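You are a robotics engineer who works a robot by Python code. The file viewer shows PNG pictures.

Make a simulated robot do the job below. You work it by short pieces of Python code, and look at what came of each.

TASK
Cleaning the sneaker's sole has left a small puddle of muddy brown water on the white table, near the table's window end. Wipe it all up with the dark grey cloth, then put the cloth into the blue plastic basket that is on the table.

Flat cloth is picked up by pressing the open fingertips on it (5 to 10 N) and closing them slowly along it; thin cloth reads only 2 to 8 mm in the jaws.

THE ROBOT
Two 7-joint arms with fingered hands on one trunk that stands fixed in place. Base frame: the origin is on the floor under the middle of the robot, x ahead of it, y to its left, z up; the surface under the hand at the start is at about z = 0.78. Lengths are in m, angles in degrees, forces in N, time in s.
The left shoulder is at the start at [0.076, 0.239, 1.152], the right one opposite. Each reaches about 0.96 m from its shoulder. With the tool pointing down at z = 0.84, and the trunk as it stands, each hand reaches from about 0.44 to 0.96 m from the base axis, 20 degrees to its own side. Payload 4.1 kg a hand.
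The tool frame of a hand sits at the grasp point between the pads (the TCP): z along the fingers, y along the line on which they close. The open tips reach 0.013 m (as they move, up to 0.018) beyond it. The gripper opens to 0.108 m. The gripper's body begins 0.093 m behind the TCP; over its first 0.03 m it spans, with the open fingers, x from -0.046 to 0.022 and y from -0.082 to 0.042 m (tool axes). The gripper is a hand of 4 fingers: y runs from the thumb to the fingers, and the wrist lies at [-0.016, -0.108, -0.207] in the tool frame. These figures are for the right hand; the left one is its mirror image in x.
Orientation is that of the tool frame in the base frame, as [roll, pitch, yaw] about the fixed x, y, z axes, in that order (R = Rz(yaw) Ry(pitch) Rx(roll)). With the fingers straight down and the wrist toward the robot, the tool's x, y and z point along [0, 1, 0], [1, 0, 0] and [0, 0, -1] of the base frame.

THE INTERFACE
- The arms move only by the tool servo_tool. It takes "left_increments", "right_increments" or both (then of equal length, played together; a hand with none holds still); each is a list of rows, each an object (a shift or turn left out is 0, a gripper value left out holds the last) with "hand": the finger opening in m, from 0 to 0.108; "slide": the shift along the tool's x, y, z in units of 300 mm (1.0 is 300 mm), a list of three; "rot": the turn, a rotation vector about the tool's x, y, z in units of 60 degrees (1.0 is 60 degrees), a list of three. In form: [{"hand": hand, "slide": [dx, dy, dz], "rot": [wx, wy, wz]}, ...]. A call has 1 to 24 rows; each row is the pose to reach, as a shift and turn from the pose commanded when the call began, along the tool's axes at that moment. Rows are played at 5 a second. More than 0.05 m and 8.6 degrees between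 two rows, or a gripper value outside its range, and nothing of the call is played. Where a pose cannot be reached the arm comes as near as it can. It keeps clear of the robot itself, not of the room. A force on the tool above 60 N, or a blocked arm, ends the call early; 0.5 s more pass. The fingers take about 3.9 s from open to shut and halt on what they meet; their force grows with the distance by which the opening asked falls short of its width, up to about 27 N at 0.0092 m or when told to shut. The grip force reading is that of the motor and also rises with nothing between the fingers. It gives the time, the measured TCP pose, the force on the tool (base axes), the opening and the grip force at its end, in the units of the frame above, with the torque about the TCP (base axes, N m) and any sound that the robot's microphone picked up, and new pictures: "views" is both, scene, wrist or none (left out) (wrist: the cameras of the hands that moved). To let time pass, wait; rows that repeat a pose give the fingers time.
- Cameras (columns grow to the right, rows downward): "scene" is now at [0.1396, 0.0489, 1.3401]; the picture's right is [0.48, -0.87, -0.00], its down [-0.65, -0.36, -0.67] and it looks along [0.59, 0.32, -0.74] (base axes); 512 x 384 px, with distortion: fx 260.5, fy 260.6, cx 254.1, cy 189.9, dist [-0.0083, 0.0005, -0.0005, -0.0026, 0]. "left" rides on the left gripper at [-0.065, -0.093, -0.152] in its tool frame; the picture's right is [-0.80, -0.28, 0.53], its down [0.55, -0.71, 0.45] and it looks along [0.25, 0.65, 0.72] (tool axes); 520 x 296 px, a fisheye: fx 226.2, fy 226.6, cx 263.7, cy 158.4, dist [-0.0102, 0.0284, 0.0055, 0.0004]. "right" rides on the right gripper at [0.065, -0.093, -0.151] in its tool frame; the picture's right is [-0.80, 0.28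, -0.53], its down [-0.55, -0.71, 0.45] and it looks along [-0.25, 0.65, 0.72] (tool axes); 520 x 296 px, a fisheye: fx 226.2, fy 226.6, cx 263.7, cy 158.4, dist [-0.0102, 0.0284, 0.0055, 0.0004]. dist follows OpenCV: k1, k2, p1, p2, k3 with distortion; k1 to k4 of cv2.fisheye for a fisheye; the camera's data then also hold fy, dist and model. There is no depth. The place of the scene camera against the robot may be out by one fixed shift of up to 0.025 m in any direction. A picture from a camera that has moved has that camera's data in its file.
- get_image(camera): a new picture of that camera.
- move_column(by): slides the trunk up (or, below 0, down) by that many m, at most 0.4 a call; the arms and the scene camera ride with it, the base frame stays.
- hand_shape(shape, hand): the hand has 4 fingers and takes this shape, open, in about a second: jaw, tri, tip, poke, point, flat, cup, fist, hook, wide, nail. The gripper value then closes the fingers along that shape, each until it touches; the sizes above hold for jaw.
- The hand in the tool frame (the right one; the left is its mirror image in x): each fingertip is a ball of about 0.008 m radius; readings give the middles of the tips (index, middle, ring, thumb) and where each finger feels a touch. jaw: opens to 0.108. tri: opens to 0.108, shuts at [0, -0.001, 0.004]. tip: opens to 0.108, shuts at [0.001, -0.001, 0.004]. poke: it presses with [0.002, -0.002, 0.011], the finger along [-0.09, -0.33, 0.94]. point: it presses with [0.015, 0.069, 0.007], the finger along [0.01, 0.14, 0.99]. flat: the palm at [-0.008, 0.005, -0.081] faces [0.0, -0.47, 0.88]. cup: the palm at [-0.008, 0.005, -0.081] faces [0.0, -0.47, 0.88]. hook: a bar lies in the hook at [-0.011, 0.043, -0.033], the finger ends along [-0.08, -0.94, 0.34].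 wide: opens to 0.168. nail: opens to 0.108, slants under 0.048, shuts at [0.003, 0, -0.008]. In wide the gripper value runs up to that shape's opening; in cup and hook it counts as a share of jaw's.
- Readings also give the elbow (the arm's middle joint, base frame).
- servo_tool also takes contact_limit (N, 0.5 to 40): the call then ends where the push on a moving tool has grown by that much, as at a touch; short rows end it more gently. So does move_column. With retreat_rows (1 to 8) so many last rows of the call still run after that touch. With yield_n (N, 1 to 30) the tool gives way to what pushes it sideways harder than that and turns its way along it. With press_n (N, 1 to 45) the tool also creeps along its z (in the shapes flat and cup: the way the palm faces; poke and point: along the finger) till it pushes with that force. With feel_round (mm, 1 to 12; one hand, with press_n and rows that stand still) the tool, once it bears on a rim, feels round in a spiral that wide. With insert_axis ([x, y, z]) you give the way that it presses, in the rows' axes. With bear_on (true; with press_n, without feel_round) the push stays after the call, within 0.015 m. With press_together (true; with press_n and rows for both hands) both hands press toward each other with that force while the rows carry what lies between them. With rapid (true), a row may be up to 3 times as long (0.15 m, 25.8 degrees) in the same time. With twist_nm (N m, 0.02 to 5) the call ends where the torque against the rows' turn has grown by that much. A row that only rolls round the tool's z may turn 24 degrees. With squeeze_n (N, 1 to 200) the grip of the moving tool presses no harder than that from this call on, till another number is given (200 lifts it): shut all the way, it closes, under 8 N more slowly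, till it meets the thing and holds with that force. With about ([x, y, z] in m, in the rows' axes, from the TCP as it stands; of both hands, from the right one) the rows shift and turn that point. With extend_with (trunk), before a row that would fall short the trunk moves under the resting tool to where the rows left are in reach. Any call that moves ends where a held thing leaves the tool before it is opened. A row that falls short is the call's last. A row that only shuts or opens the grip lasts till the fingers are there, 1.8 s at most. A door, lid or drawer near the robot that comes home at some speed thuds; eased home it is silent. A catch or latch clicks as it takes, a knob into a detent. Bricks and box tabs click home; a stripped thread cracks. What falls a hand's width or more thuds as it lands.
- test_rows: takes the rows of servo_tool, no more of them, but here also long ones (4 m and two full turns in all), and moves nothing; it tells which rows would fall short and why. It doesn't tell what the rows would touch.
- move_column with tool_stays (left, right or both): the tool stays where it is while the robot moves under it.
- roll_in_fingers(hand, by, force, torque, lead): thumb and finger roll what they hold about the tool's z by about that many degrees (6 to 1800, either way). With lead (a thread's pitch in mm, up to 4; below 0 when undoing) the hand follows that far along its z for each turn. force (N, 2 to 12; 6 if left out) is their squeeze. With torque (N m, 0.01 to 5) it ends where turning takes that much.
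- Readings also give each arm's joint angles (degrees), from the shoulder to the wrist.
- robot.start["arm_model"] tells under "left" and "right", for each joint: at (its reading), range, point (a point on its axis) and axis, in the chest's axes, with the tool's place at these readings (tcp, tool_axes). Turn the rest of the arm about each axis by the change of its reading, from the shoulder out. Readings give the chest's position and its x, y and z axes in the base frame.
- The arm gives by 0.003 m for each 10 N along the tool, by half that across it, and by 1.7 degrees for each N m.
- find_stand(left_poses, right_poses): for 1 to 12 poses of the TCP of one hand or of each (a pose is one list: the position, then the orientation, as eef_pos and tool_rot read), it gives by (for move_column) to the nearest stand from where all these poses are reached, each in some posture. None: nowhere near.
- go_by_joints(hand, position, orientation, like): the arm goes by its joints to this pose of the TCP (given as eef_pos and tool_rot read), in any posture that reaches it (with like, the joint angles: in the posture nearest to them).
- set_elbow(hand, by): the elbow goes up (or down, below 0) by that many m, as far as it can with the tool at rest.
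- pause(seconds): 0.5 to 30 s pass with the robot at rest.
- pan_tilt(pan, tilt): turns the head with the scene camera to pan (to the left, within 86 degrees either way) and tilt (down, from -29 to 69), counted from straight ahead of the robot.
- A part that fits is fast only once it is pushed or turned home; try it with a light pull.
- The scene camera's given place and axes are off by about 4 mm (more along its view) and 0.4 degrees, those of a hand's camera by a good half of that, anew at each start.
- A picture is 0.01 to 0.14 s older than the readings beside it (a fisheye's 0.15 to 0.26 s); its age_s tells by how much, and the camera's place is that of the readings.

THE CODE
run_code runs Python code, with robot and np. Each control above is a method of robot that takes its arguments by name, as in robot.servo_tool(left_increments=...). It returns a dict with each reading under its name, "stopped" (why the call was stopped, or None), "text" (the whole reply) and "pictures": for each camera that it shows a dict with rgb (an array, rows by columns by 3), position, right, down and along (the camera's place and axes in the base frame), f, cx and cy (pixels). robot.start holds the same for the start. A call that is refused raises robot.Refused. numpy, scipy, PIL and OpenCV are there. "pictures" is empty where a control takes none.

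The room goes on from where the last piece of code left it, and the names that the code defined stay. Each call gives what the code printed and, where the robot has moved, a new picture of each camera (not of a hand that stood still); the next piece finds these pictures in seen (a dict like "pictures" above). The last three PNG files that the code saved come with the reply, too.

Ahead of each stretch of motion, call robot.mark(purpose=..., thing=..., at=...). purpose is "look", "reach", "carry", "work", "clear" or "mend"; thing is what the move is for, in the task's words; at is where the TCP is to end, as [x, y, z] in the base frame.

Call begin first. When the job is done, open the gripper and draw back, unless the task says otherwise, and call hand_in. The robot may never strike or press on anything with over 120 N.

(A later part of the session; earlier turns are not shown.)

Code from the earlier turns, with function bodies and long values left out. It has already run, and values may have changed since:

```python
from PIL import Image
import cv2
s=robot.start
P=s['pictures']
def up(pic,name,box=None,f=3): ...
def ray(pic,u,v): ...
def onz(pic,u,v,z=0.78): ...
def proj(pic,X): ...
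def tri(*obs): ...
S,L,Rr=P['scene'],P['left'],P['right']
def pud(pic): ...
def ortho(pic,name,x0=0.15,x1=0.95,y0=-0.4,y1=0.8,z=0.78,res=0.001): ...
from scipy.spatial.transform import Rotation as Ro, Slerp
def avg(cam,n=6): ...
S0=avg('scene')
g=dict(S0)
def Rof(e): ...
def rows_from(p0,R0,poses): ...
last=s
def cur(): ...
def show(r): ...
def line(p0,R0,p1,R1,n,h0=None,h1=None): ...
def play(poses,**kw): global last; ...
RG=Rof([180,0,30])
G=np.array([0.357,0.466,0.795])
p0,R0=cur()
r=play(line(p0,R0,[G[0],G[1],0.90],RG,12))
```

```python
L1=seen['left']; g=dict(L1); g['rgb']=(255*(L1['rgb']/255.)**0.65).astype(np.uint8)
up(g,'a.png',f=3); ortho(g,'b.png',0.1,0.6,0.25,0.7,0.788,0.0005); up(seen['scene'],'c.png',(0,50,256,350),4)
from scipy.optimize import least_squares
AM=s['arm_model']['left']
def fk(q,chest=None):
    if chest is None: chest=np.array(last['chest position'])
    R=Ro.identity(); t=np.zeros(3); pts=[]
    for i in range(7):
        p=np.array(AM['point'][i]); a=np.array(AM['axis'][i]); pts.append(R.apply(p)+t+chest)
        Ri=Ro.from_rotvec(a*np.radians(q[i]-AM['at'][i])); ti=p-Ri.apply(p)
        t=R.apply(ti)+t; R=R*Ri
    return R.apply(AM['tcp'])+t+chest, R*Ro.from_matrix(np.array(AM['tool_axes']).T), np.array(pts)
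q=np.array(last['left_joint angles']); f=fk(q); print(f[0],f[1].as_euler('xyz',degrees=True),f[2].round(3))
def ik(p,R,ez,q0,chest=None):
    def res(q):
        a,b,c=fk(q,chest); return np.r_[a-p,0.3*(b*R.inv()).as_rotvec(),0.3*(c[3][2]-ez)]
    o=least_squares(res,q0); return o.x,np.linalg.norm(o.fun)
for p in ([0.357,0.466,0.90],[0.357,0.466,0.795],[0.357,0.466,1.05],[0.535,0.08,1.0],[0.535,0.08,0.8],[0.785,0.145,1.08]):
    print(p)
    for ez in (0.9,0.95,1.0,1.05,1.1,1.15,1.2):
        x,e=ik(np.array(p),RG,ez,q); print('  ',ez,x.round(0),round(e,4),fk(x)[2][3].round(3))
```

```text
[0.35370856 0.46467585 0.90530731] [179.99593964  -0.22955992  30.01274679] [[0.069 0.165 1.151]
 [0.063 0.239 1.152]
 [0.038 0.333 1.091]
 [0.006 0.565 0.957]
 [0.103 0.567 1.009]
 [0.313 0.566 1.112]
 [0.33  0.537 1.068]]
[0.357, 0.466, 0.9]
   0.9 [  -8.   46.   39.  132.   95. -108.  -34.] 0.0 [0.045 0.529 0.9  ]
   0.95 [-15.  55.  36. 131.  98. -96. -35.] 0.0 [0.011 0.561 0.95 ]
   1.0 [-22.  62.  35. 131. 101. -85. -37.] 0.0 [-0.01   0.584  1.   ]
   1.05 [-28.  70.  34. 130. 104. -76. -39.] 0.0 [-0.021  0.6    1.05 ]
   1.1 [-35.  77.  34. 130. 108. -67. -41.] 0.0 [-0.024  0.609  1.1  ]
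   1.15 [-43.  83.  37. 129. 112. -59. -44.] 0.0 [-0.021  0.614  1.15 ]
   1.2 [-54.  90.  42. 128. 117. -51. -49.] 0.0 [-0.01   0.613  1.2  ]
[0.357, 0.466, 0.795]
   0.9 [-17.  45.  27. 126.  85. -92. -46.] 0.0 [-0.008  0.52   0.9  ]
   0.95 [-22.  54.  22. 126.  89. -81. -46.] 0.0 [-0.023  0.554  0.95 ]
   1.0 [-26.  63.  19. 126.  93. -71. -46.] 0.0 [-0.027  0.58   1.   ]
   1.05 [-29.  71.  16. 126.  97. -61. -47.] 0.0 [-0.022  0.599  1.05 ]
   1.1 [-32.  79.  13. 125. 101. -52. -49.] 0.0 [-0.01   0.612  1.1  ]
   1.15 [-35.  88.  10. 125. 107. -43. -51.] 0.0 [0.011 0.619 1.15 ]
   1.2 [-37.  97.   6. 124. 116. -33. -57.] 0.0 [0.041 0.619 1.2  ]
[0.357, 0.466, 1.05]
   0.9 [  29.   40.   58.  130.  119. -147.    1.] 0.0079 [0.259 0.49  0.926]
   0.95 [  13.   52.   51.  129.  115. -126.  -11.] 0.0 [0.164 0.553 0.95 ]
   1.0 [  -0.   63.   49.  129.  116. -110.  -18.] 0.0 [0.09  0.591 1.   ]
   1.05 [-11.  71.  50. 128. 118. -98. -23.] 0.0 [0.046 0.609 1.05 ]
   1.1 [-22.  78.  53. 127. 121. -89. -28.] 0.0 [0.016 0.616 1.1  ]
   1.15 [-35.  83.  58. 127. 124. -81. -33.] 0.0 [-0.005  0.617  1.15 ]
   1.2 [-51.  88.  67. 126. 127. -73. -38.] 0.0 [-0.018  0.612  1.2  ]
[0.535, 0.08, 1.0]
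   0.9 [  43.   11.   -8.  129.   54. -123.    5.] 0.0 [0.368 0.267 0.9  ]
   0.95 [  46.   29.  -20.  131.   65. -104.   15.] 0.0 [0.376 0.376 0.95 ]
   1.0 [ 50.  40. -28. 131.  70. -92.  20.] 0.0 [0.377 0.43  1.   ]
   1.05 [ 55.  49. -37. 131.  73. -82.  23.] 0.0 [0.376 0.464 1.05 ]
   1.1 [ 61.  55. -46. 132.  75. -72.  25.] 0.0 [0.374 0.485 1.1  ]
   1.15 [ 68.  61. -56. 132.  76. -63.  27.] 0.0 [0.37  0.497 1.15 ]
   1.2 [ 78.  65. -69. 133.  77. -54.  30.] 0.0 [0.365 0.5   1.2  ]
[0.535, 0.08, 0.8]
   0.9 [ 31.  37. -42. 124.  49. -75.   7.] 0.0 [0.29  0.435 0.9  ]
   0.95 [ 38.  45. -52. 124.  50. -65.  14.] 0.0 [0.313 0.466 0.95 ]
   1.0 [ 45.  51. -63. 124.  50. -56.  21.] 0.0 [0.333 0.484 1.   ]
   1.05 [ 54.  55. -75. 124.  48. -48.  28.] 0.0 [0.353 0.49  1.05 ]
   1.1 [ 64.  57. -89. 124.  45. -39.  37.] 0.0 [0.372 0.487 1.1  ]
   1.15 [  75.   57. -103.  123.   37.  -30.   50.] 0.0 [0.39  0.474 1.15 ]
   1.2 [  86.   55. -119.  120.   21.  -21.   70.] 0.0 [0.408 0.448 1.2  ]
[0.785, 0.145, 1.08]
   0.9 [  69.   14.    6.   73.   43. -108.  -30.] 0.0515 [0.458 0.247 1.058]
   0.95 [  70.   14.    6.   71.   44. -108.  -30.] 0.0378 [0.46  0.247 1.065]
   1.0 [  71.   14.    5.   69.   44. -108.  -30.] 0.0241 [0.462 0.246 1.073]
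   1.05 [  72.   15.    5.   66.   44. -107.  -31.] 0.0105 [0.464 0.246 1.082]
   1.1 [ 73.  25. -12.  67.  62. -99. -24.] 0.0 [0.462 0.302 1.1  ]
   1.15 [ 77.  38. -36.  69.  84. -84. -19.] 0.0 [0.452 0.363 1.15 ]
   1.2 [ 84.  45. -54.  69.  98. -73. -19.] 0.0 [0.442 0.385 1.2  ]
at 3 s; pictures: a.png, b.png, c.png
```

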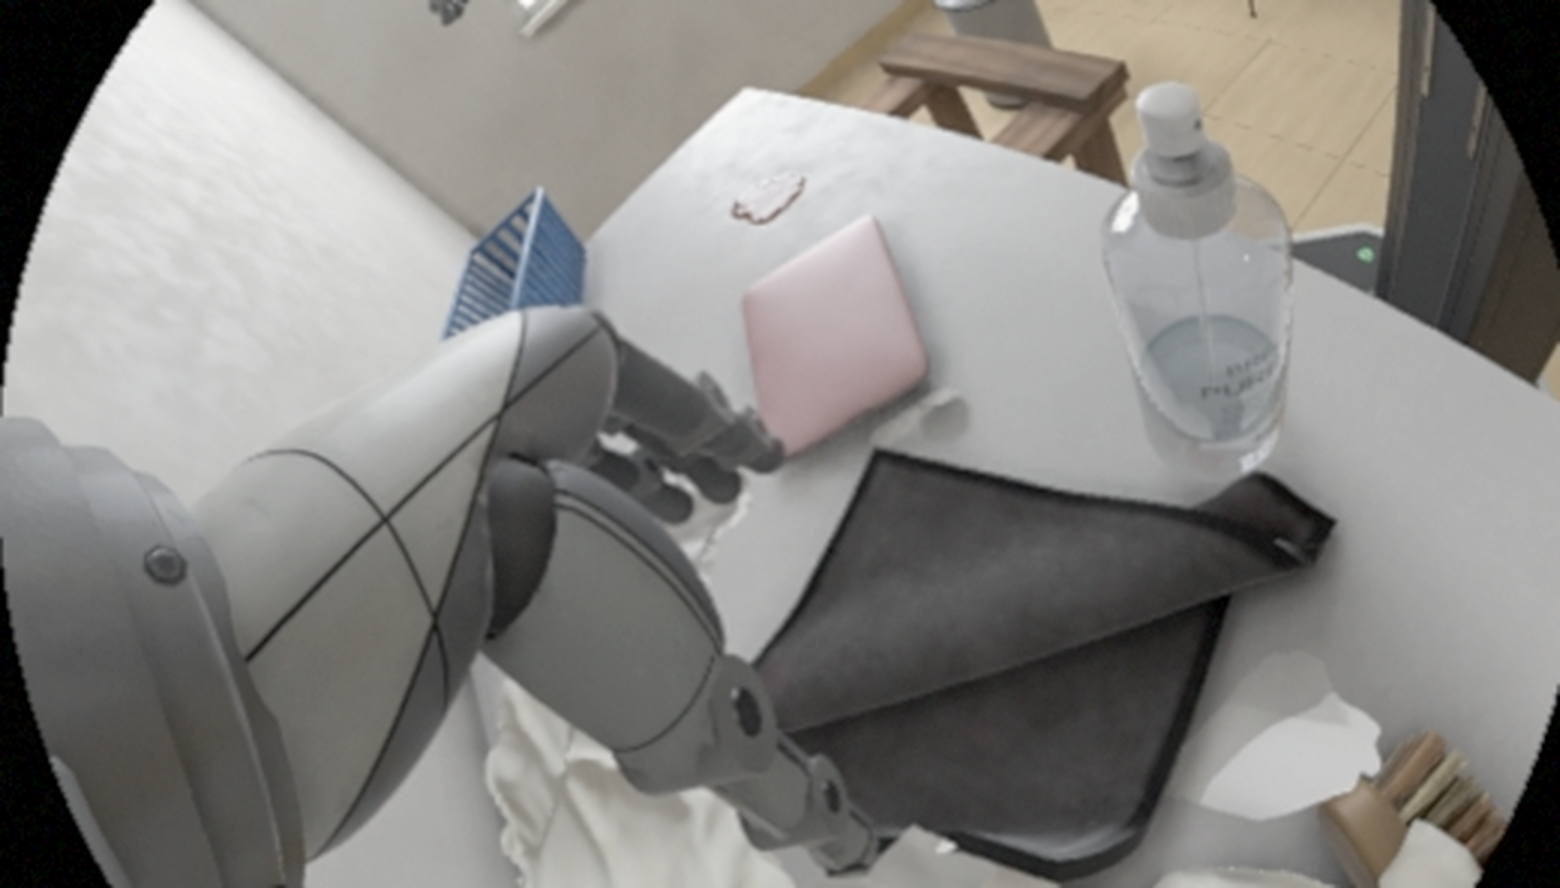

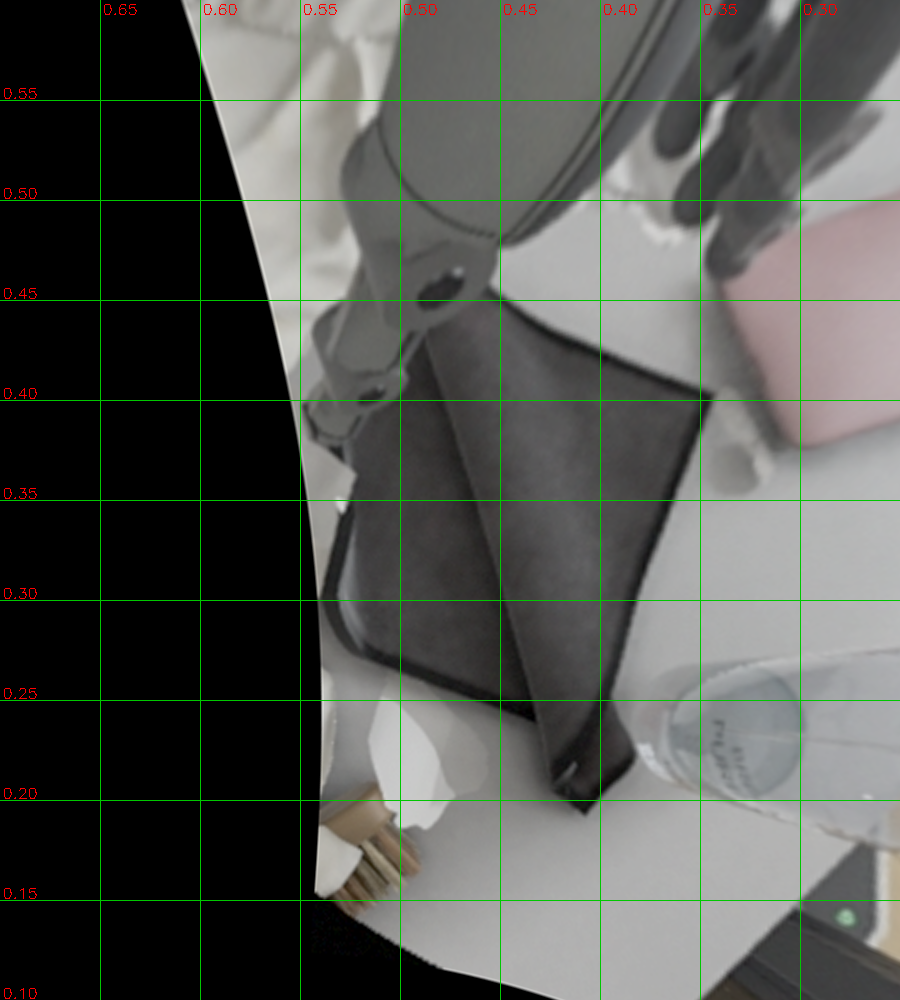

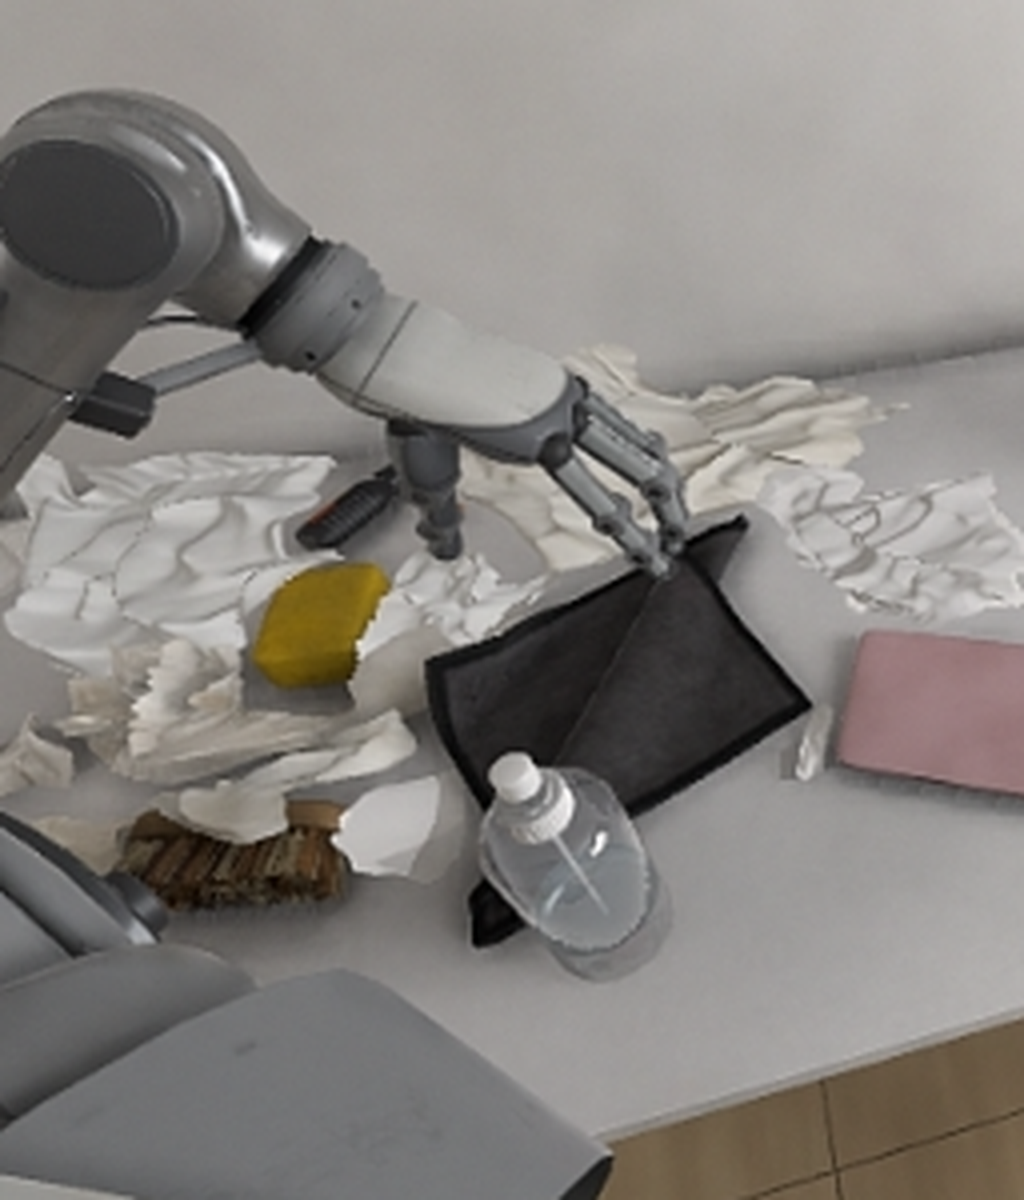

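```python
print('bottle top',tri((L1,1168/3,98/3),(S0,85+345/8,160+665/8)))
print('cloth corner',tri((L1,1062/3,872/3),(S0,85+172/8,160+442/8)))
G=np.array([0.352,0.445,0.795])
robot.mark(purpose='reach',thing='dark grey cloth',at=G.tolist())
last=robot.set_elbow(hand='left',by=0.17); show(last)
poses=[([0.356,0.462,0.893],RG),([0.354,0.453,0.878],RG),([0.352,0.446,0.858],RG),([0.352,0.445,0.84],RG),([0.352,0.445,0.828],RG)]
r=play(poses)
```

```text
bottle top (array([0.2373, 0.352 , 0.9446]), [0.0007, 0.0007])
cloth corner (array([0.2916, 0.5313, 0.8434]), [0.0006, 0.0006])
{'stopped': None, 'time_s': 4.2, 'left_eef_pos': [0.3564, 0.465, 0.901], 'left_tool_rot': [-179.8, 0.2, 30.0], 'left_force': [0.0, -0.6, 0.3], 'left_wrist_torque': [-0.03, 0.02, -0.03], 'left_opening': 0.1076, 'left_grip_force': 0.0, 'left_joint angles': [-38.5, 78.7, 36.4, 130.5, 109.2, -64.4, -41.7], 'left_elbow': [-0.0283, 0.6139, 1.1194], 'chest position': [0.0034, 0.0017, 1.1509]}
{'stopped': None, 'time_s': 6.4, 'left_eef_pos': [0.3509, 0.444, 0.8303], 'left_tool_rot': [-180.0, -0.2, 30.0], 'left_force': [0.2, -0.2, 0.5], 'left_wrist_torque': [0.01, 0.0, -0.04], 'left_opening': 0.1076, 'left_grip_force': 0.1, 'left_joint angles': [-35.7, 76.9, 21.5, 132.3, 98.9, -56.0, -41.7], 'left_elbow': [-0.0248, 0.6097, 1.0933], 'chest position': [0.0033, 0.0015, 1.1509]}
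at 6 s; pictures: scene, left
```

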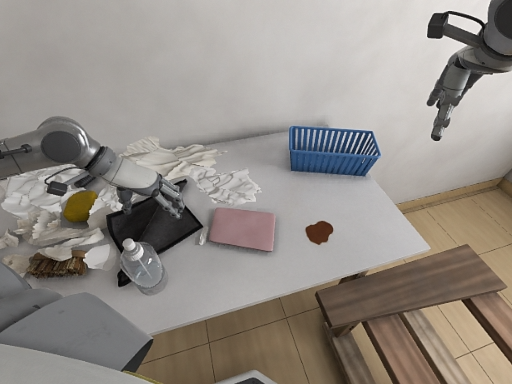

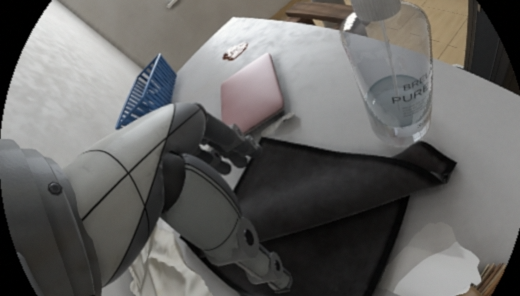

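```python
poses=[([0.352,0.445,z],RG) for z in np.arange(0.825,0.784,-0.005)]
r=play(poses,contact_limit=4)
print(r['text'])
```

```text
{'stopped': "stopped in row 9 (left hand): the force on the tool changed by as much as was asked; the commanded pose now lies on the row's line, as far along as the tool got", 'time_s': 8.8, 'left_eef_pos': [0.3533, 0.4458, 0.7932], 'left_tool_rot': [179.9, 0.0, 29.9], 'left_force': [0.4, -0.2, 2.5], 'left_wrist_torque': [-0.08, -0.1, 0.02], 'left_opening': 0.1077, 'left_grip_force': 0.0, 'left_joint angles': [-32.9, 76.1, 13.9, 129.8, 96.2, -53.0, -44.0], 'left_elbow': [-0.0202, 0.6093, 1.0822], 'chest position': [0.0046, 0.0035, 1.1495]}
time_s: 8.8
left_eef_pos: [0.3533, 0.4458, 0.7932]
left_tool_rot: [179.9, 0.0, 29.9]
left_force: [0.4, -0.2, 2.5]
left_wrist_torque: [-0.08, -0.1, 0.02]
left_opening: 0.1077
left_grip_force: 0.0
left_shape: jaw
left_fingertips: [[-0.0083, 0.0602, 0.0041], [0.0105, 0.0614, 0.0039], [0.0282, 0.0618, -0.0002], [0.0066, -0.0608, 0.0018]]
left_joint angles: [-32.9, 76.1, 13.9, 129.8, 96.2, -53.0, -44.0]
left_elbow: [-0.0202, 0.6093, 1.0822]
right_eef_pos: [0.6719, -0.0399, 1.0686]
right_tool_rot: [-179.9, 0.1, 90.1]
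right_force: [-0.4, -0.2, 0.9]
right_wrist_torque: [0.0, 0.01, -0.03]
right_opening: 0.1079
right_grip_force: 0.0
right_shape: jaw
right_fingertips: [[0.0095, 0.0616, 0.0041], [-0.0101, 0.0624, 0.0038], [-0.0277, 0.0614, -0.0001], [-0.0077, -0.0609, 0.0024]]
right_joint angles: [92.3, 44.5, -64.2, 89.2, -113.6, 85.0, -116.5]
right_elbow: [0.4445, -0.3678, 1.2422]
left joints allow a turn about the tool's z of: [180.0, -60.0]
trunk travel left (down, up): [-0.657, 0.283]
chest position: [0.0046, 0.0035, 1.1495]
chest axes: [[1.0, 0.0, -0.003], [0.0, 1.0, -0.0015], [0.003, 0.0015, 1.0]]
head pan, tilt: [29.0, 47.7]
stopped in row 9 (left hand): the force on the tool changed by as much as was asked; the commanded pose now lies on the row's line, as far along as the tool got
at 9 s; pictures: scene, left
```

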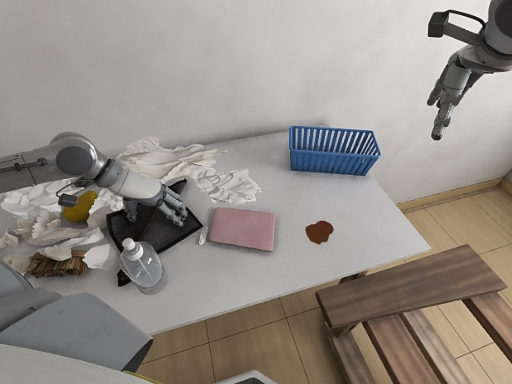

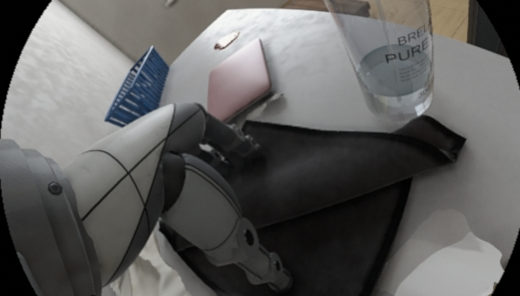

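```python
rows=[{'hand':0.108}]*3+[{'hand':float(h)} for h in np.linspace(0.102,0,19)]+[{'hand':0.0}]*2
last=robot.servo_tool(left_increments=rows,press_n=7,views='both'); print(last['text'])
def gam(p,g=0.65):
    q=dict(p); q['rgb']=(255*(p['rgb']/255.)**g).astype(np.uint8); return q
up(gam(last['pictures']['left']),'a.png',f=3); up(gam(last['pictures']['scene']),'b.png',(60,130,300,310),5)
```

```text
time_s: 18.3
left_eef_pos: [0.3522, 0.4448, 0.7925]
left_tool_rot: [179.5, 0.1, 30.1]
left_force: [2.4, 0.8, 9.4]
left_mean force: [0.2, -0.15, 6.43]
left_wrist_torque: [-0.12, -0.05, 0.04]
left_opening: 0.0131
left_grip_force: 27.2
left_shape: jaw
left_fingertips: [[-0.0093, 0.0145, 0.0028], [0.0098, 0.0141, 0.0034], [0.028, 0.0116, 0.0009], [-0.0014, -0.0067, 0.0009]]
left_joint angles: [-32.7, 75.9, 13.6, 129.6, 96.4, -52.9, -44.2]
left_elbow: [-0.0189, 0.6066, 1.082]
right_eef_pos: [0.6717, -0.0398, 1.0674]
right_tool_rot: [-179.9, 0.1, 90.1]
right_force: [0.5, 0.5, 0.1]
right_mean force: [-0.05, 0.05, 0.02]
right_wrist_torque: [-0.04, -0.03, 0.02]
right_opening: 0.1079
right_grip_force: 0.0
right_shape: jaw
right_fingertips: [[0.0095, 0.0616, 0.0041], [-0.0101, 0.0624, 0.0038], [-0.0277, 0.0614, -0.0001], [-0.0077, -0.0609, 0.0024]]
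right_joint angles: [92.3, 44.4, -64.2, 89.2, -113.6, 85.0, -116.5]
right_elbow: [0.4445, -0.3678, 1.2422]
left joints allow a turn about the tool's z of: [180.0, -70.0]
trunk travel left (down, up): [-0.657, 0.283]
chest position: [0.0044, 0.003, 1.1496]
chest axes: [[1.0, 0.0, -0.0027], [0.0, 1.0, -0.001], [0.0027, 0.001, 1.0]]
head pan, tilt: [29.0, 47.7]
at 19 s; pictures: scene, left, a.png, b.png
```

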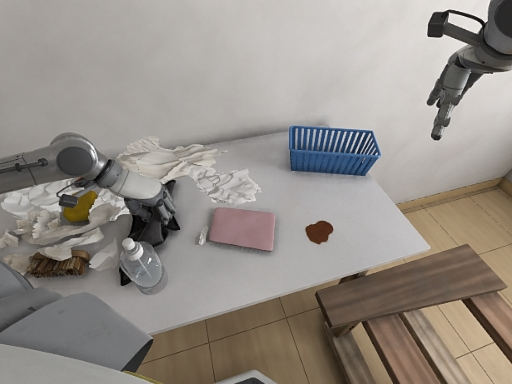

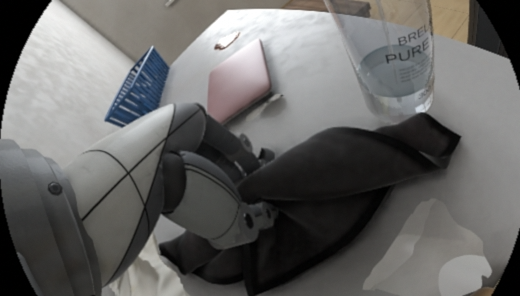

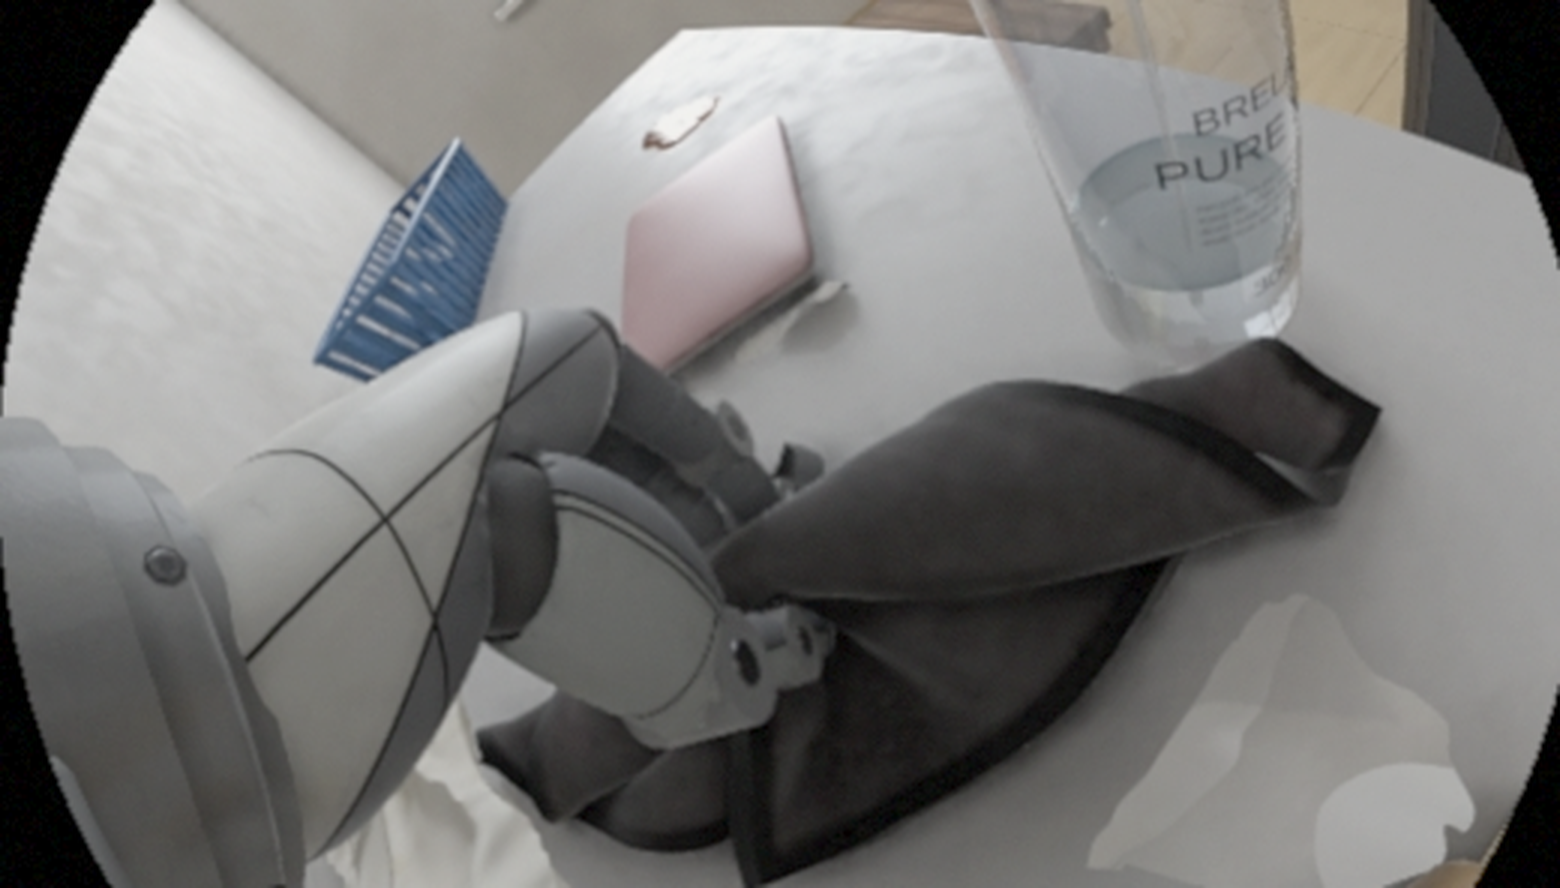

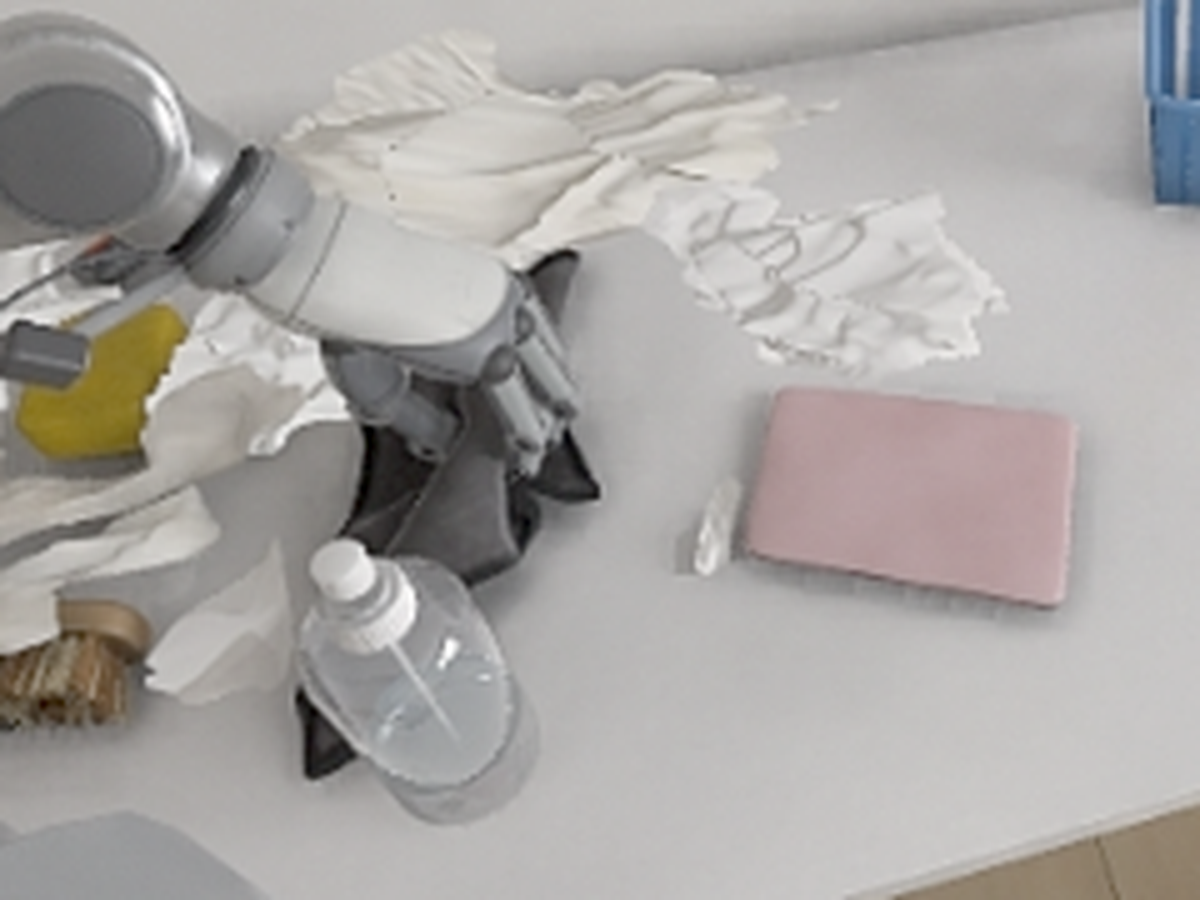

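```python
S1=avg('scene',4); L2=avg('left',3)
box=(50,180,150,290)
a=Image.fromarray(S0['rgb']).crop(box).resize((800,880),Image.LANCZOS); b=Image.fromarray(S1['rgb']).crop(box).resize((800,880),Image.LANCZOS)
w=Image.new('RGB',(1600,880)); w.paste(a,(0,0)); w.paste(b,(800,0)); w.save('a.png')
ortho(L1,'t1.png',0.1,0.4,0.38,0.62,0.785,0.0003); ortho(L2,'t2.png',0.1,0.4,0.38,0.62,0.785,0.0003)
a=Image.open('t1.png');b=Image.open('t2.png'); w=Image.new('RGB',(a.width*2,a.height)); w.paste(a,(0,0)); w.paste(b,(a.width,0))
import os; os.remove('t1.png'); os.remove('t2.png'); w.save('b.png')
```

```text
at 19 s; pictures: a.png, b.png
```

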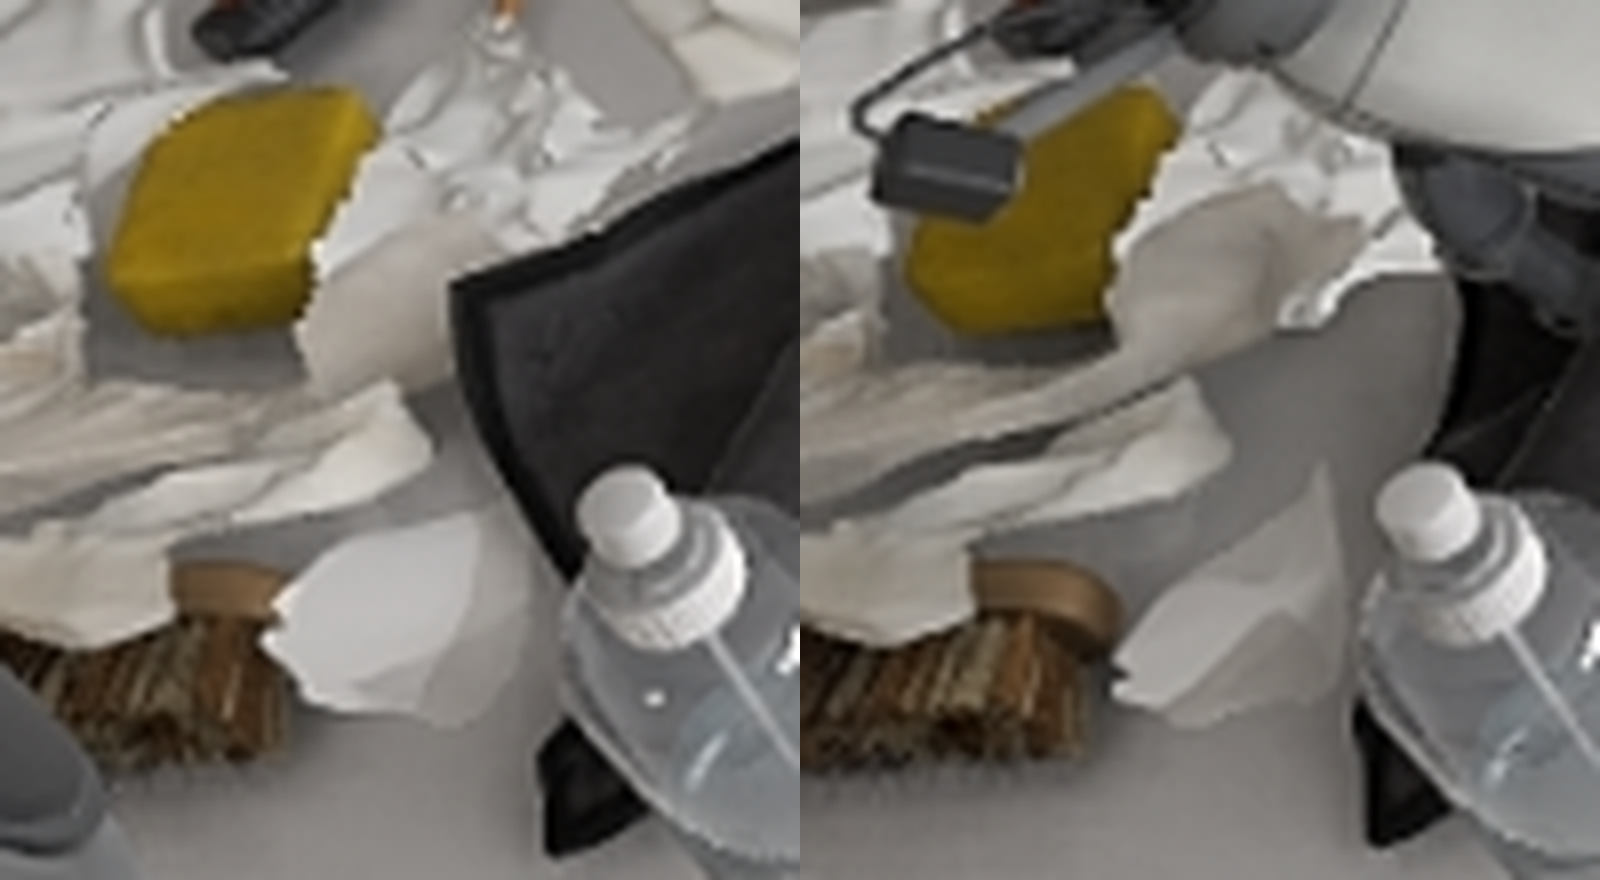

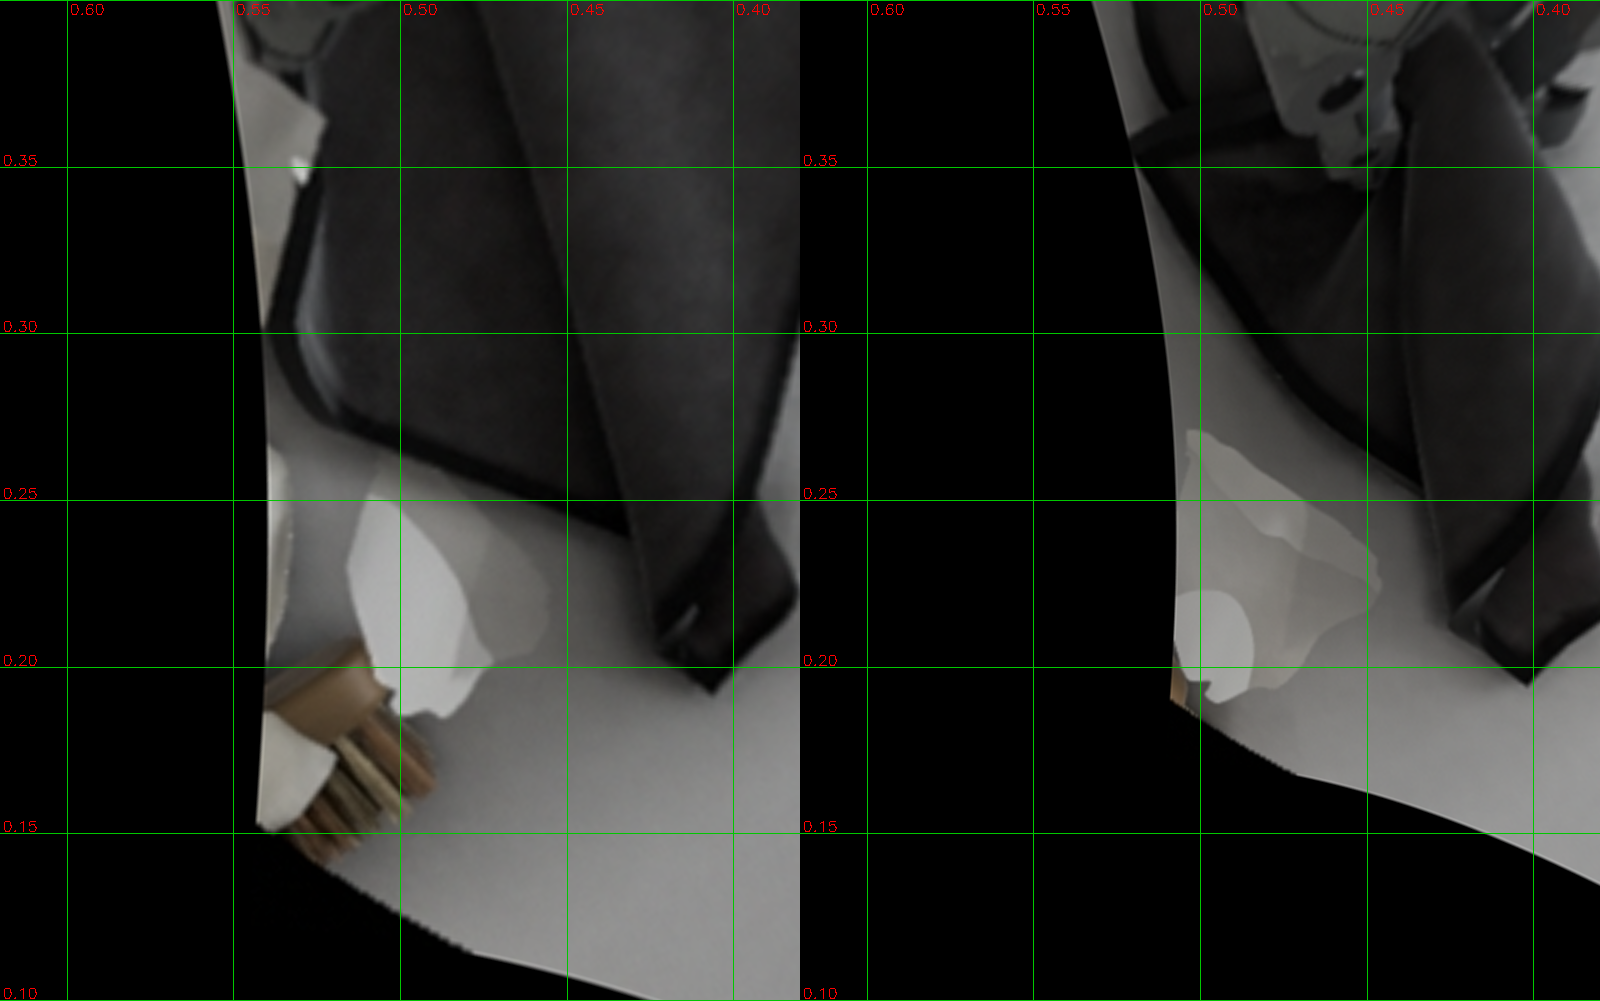

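```python
robot.mark(purpose='carry',thing='dark grey cloth',at=[0.533,0.08,0.80])
p0,R0=cur()
poses=[]
n=14
for i in range(1,n+1):
    e=0.5-0.5*np.cos(np.pi*i/n)
    poses.append(([0.352+0.04*e**1.5,0.445-0.02*e**3,0.7925+(1.01-0.7925)*e],RG))
r=play(poses,views='both')
up(gam(last['pictures']['left']),'a.png',f=3); up(gam(last['pictures']['scene']),'b.png',(0,20,320,310),4)
```

```text
{'stopped': None, 'time_s': 22.1, 'left_eef_pos': [0.3918, 0.4261, 1.0092], 'left_tool_rot': [-179.8, 0.1, 29.5], 'left_force': [0.0, 1.0, 0.7], 'left_wrist_torque': [-0.04, 0.0, -0.03], 'left_opening': 0.0087, 'left_grip_force': 26.8, 'left_joint angles': [-30.3, 87.7, 44.5, 131.0, 118.0, -69.1, -29.5], 'left_elbow': [0.0246, 0.6203, 1.1669], 'chest position': [0.0043, 0.0028, 1.1516]}
at 22 s; pictures: scene, left, a.png, b.png
```

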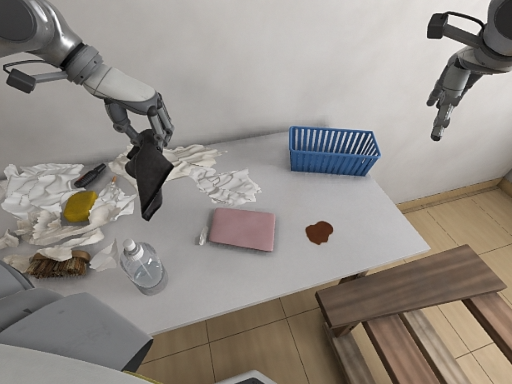

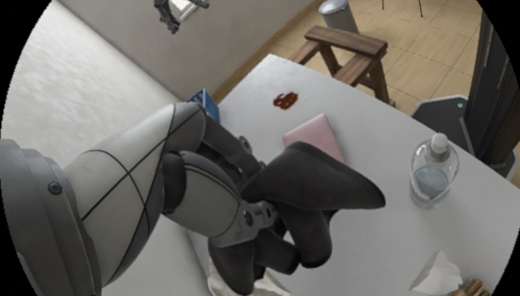

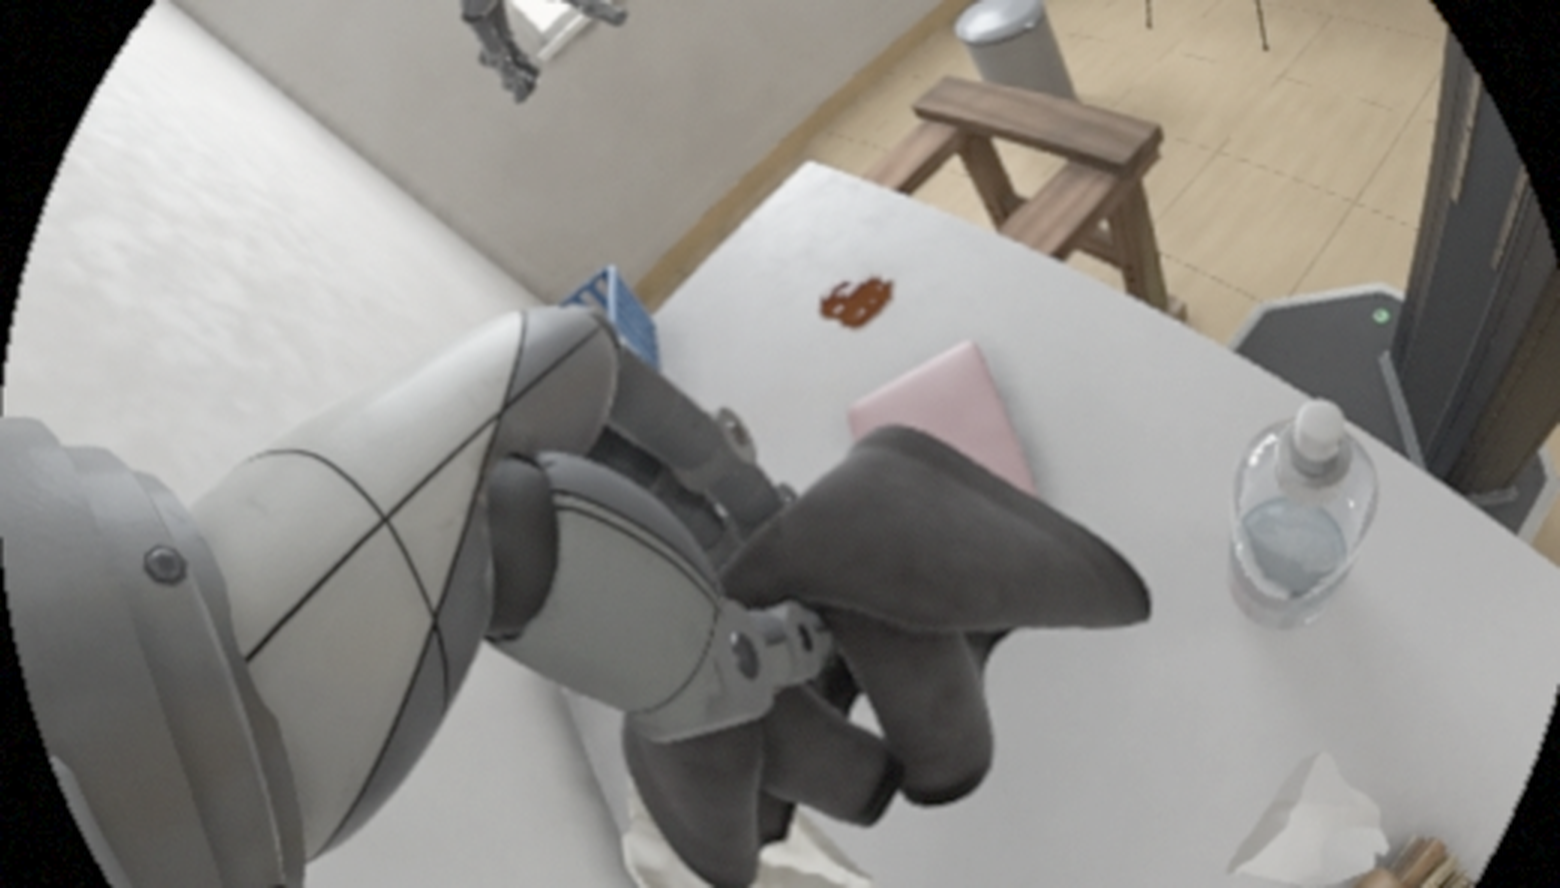

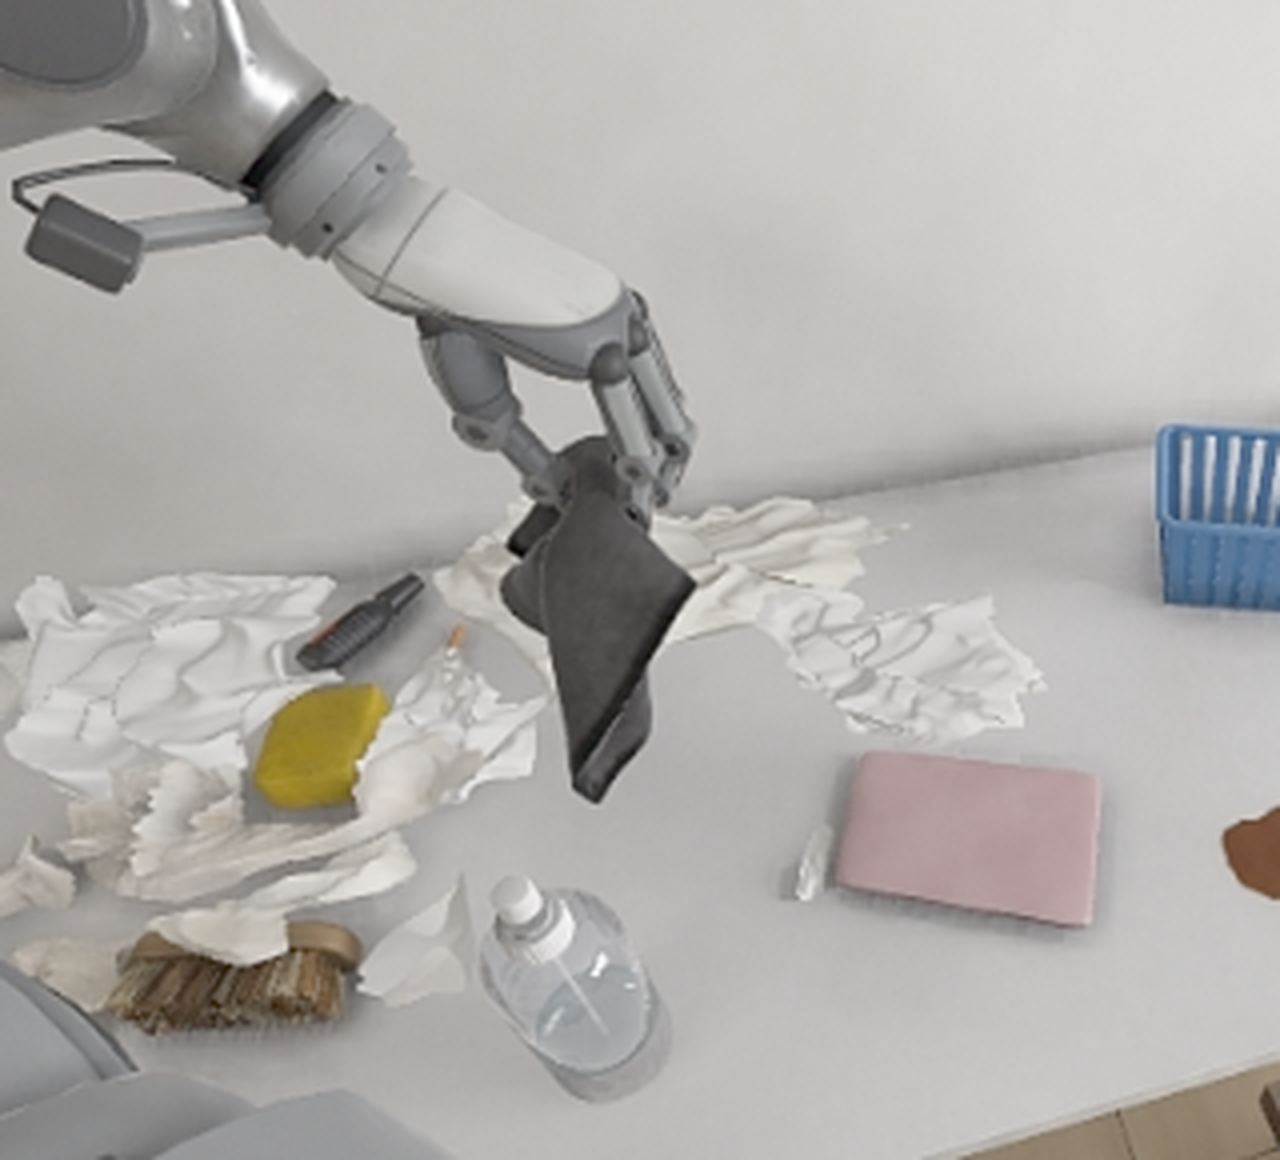

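```python
print('tip',tri((last['pictures']['scene'],590/4,20+800/4),(last['pictures']['left'],1150/3,605/3)))
from scipy.interpolate import CubicSpline, PchipInterpolator
def curve(pts,n,Ra,Rb=None):
    pts=np.array(pts,float); d=np.r_[0,np.cumsum(np.linalg.norm(np.diff(pts,axis=0),axis=1))]; d/=d[-1]
    cs=PchipInterpolator(d,pts); sl=Slerp([0,1],Ro.concatenate([Ra,Rb if Rb is not None else Ra])); out=[]
    for i in range(1,n+1):
        e=min(1.0,0.5-0.5*np.cos(np.pi*i/n)); out.append((cs(e),sl(e)))
    return out
p0,R0=cur()
C=np.array([0.533,0.081])
poses=curve([p0,[0.49,0.29,1.005],[0.53,0.13,0.98],[0.533,0.085,0.94],[0.533,0.081,0.88]],20,R0,RG)
t=robot.test_rows(left_increments=rows_from(p0,R0,poses))['text']; print(t)
if 'every row' in t:
    r=play(poses,views='both')
    up(gam(last['pictures']['left']),'a.png',f=3); up(gam(last['pictures']['scene']),'b.png',(180,60,460,310),4)
```

```text
tip (array([0.307 , 0.3949, 0.8983]), [0.0011, 0.0011])
every row is in reach
left fingertips at the last pose, as now bent (base frame): [[0.536, 0.065, 0.873], [0.551, 0.075, 0.873], [0.564, 0.088, 0.877], [0.532, 0.086, 0.875]]
{'stopped': None, 'time_s': 28.1, 'left_eef_pos': [0.5345, 0.0803, 0.8778], 'left_tool_rot': [-179.9, 0.1, 30.4], 'left_force': [0.5, -0.4, 0.0], 'left_wrist_torque': [-0.02, -0.01, -0.05], 'left_opening': 0.0087, 'left_grip_force': 26.6, 'left_joint angles': [45.1, 48.4, -48.2, 130.3, 57.9, -71.3, 20.1], 'left_elbow': [0.3408, 0.4729, 0.995], 'chest position': [0.0048, 0.0006, 1.1486]}
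at 28 s; pictures: scene, left, a.png, b.png
```

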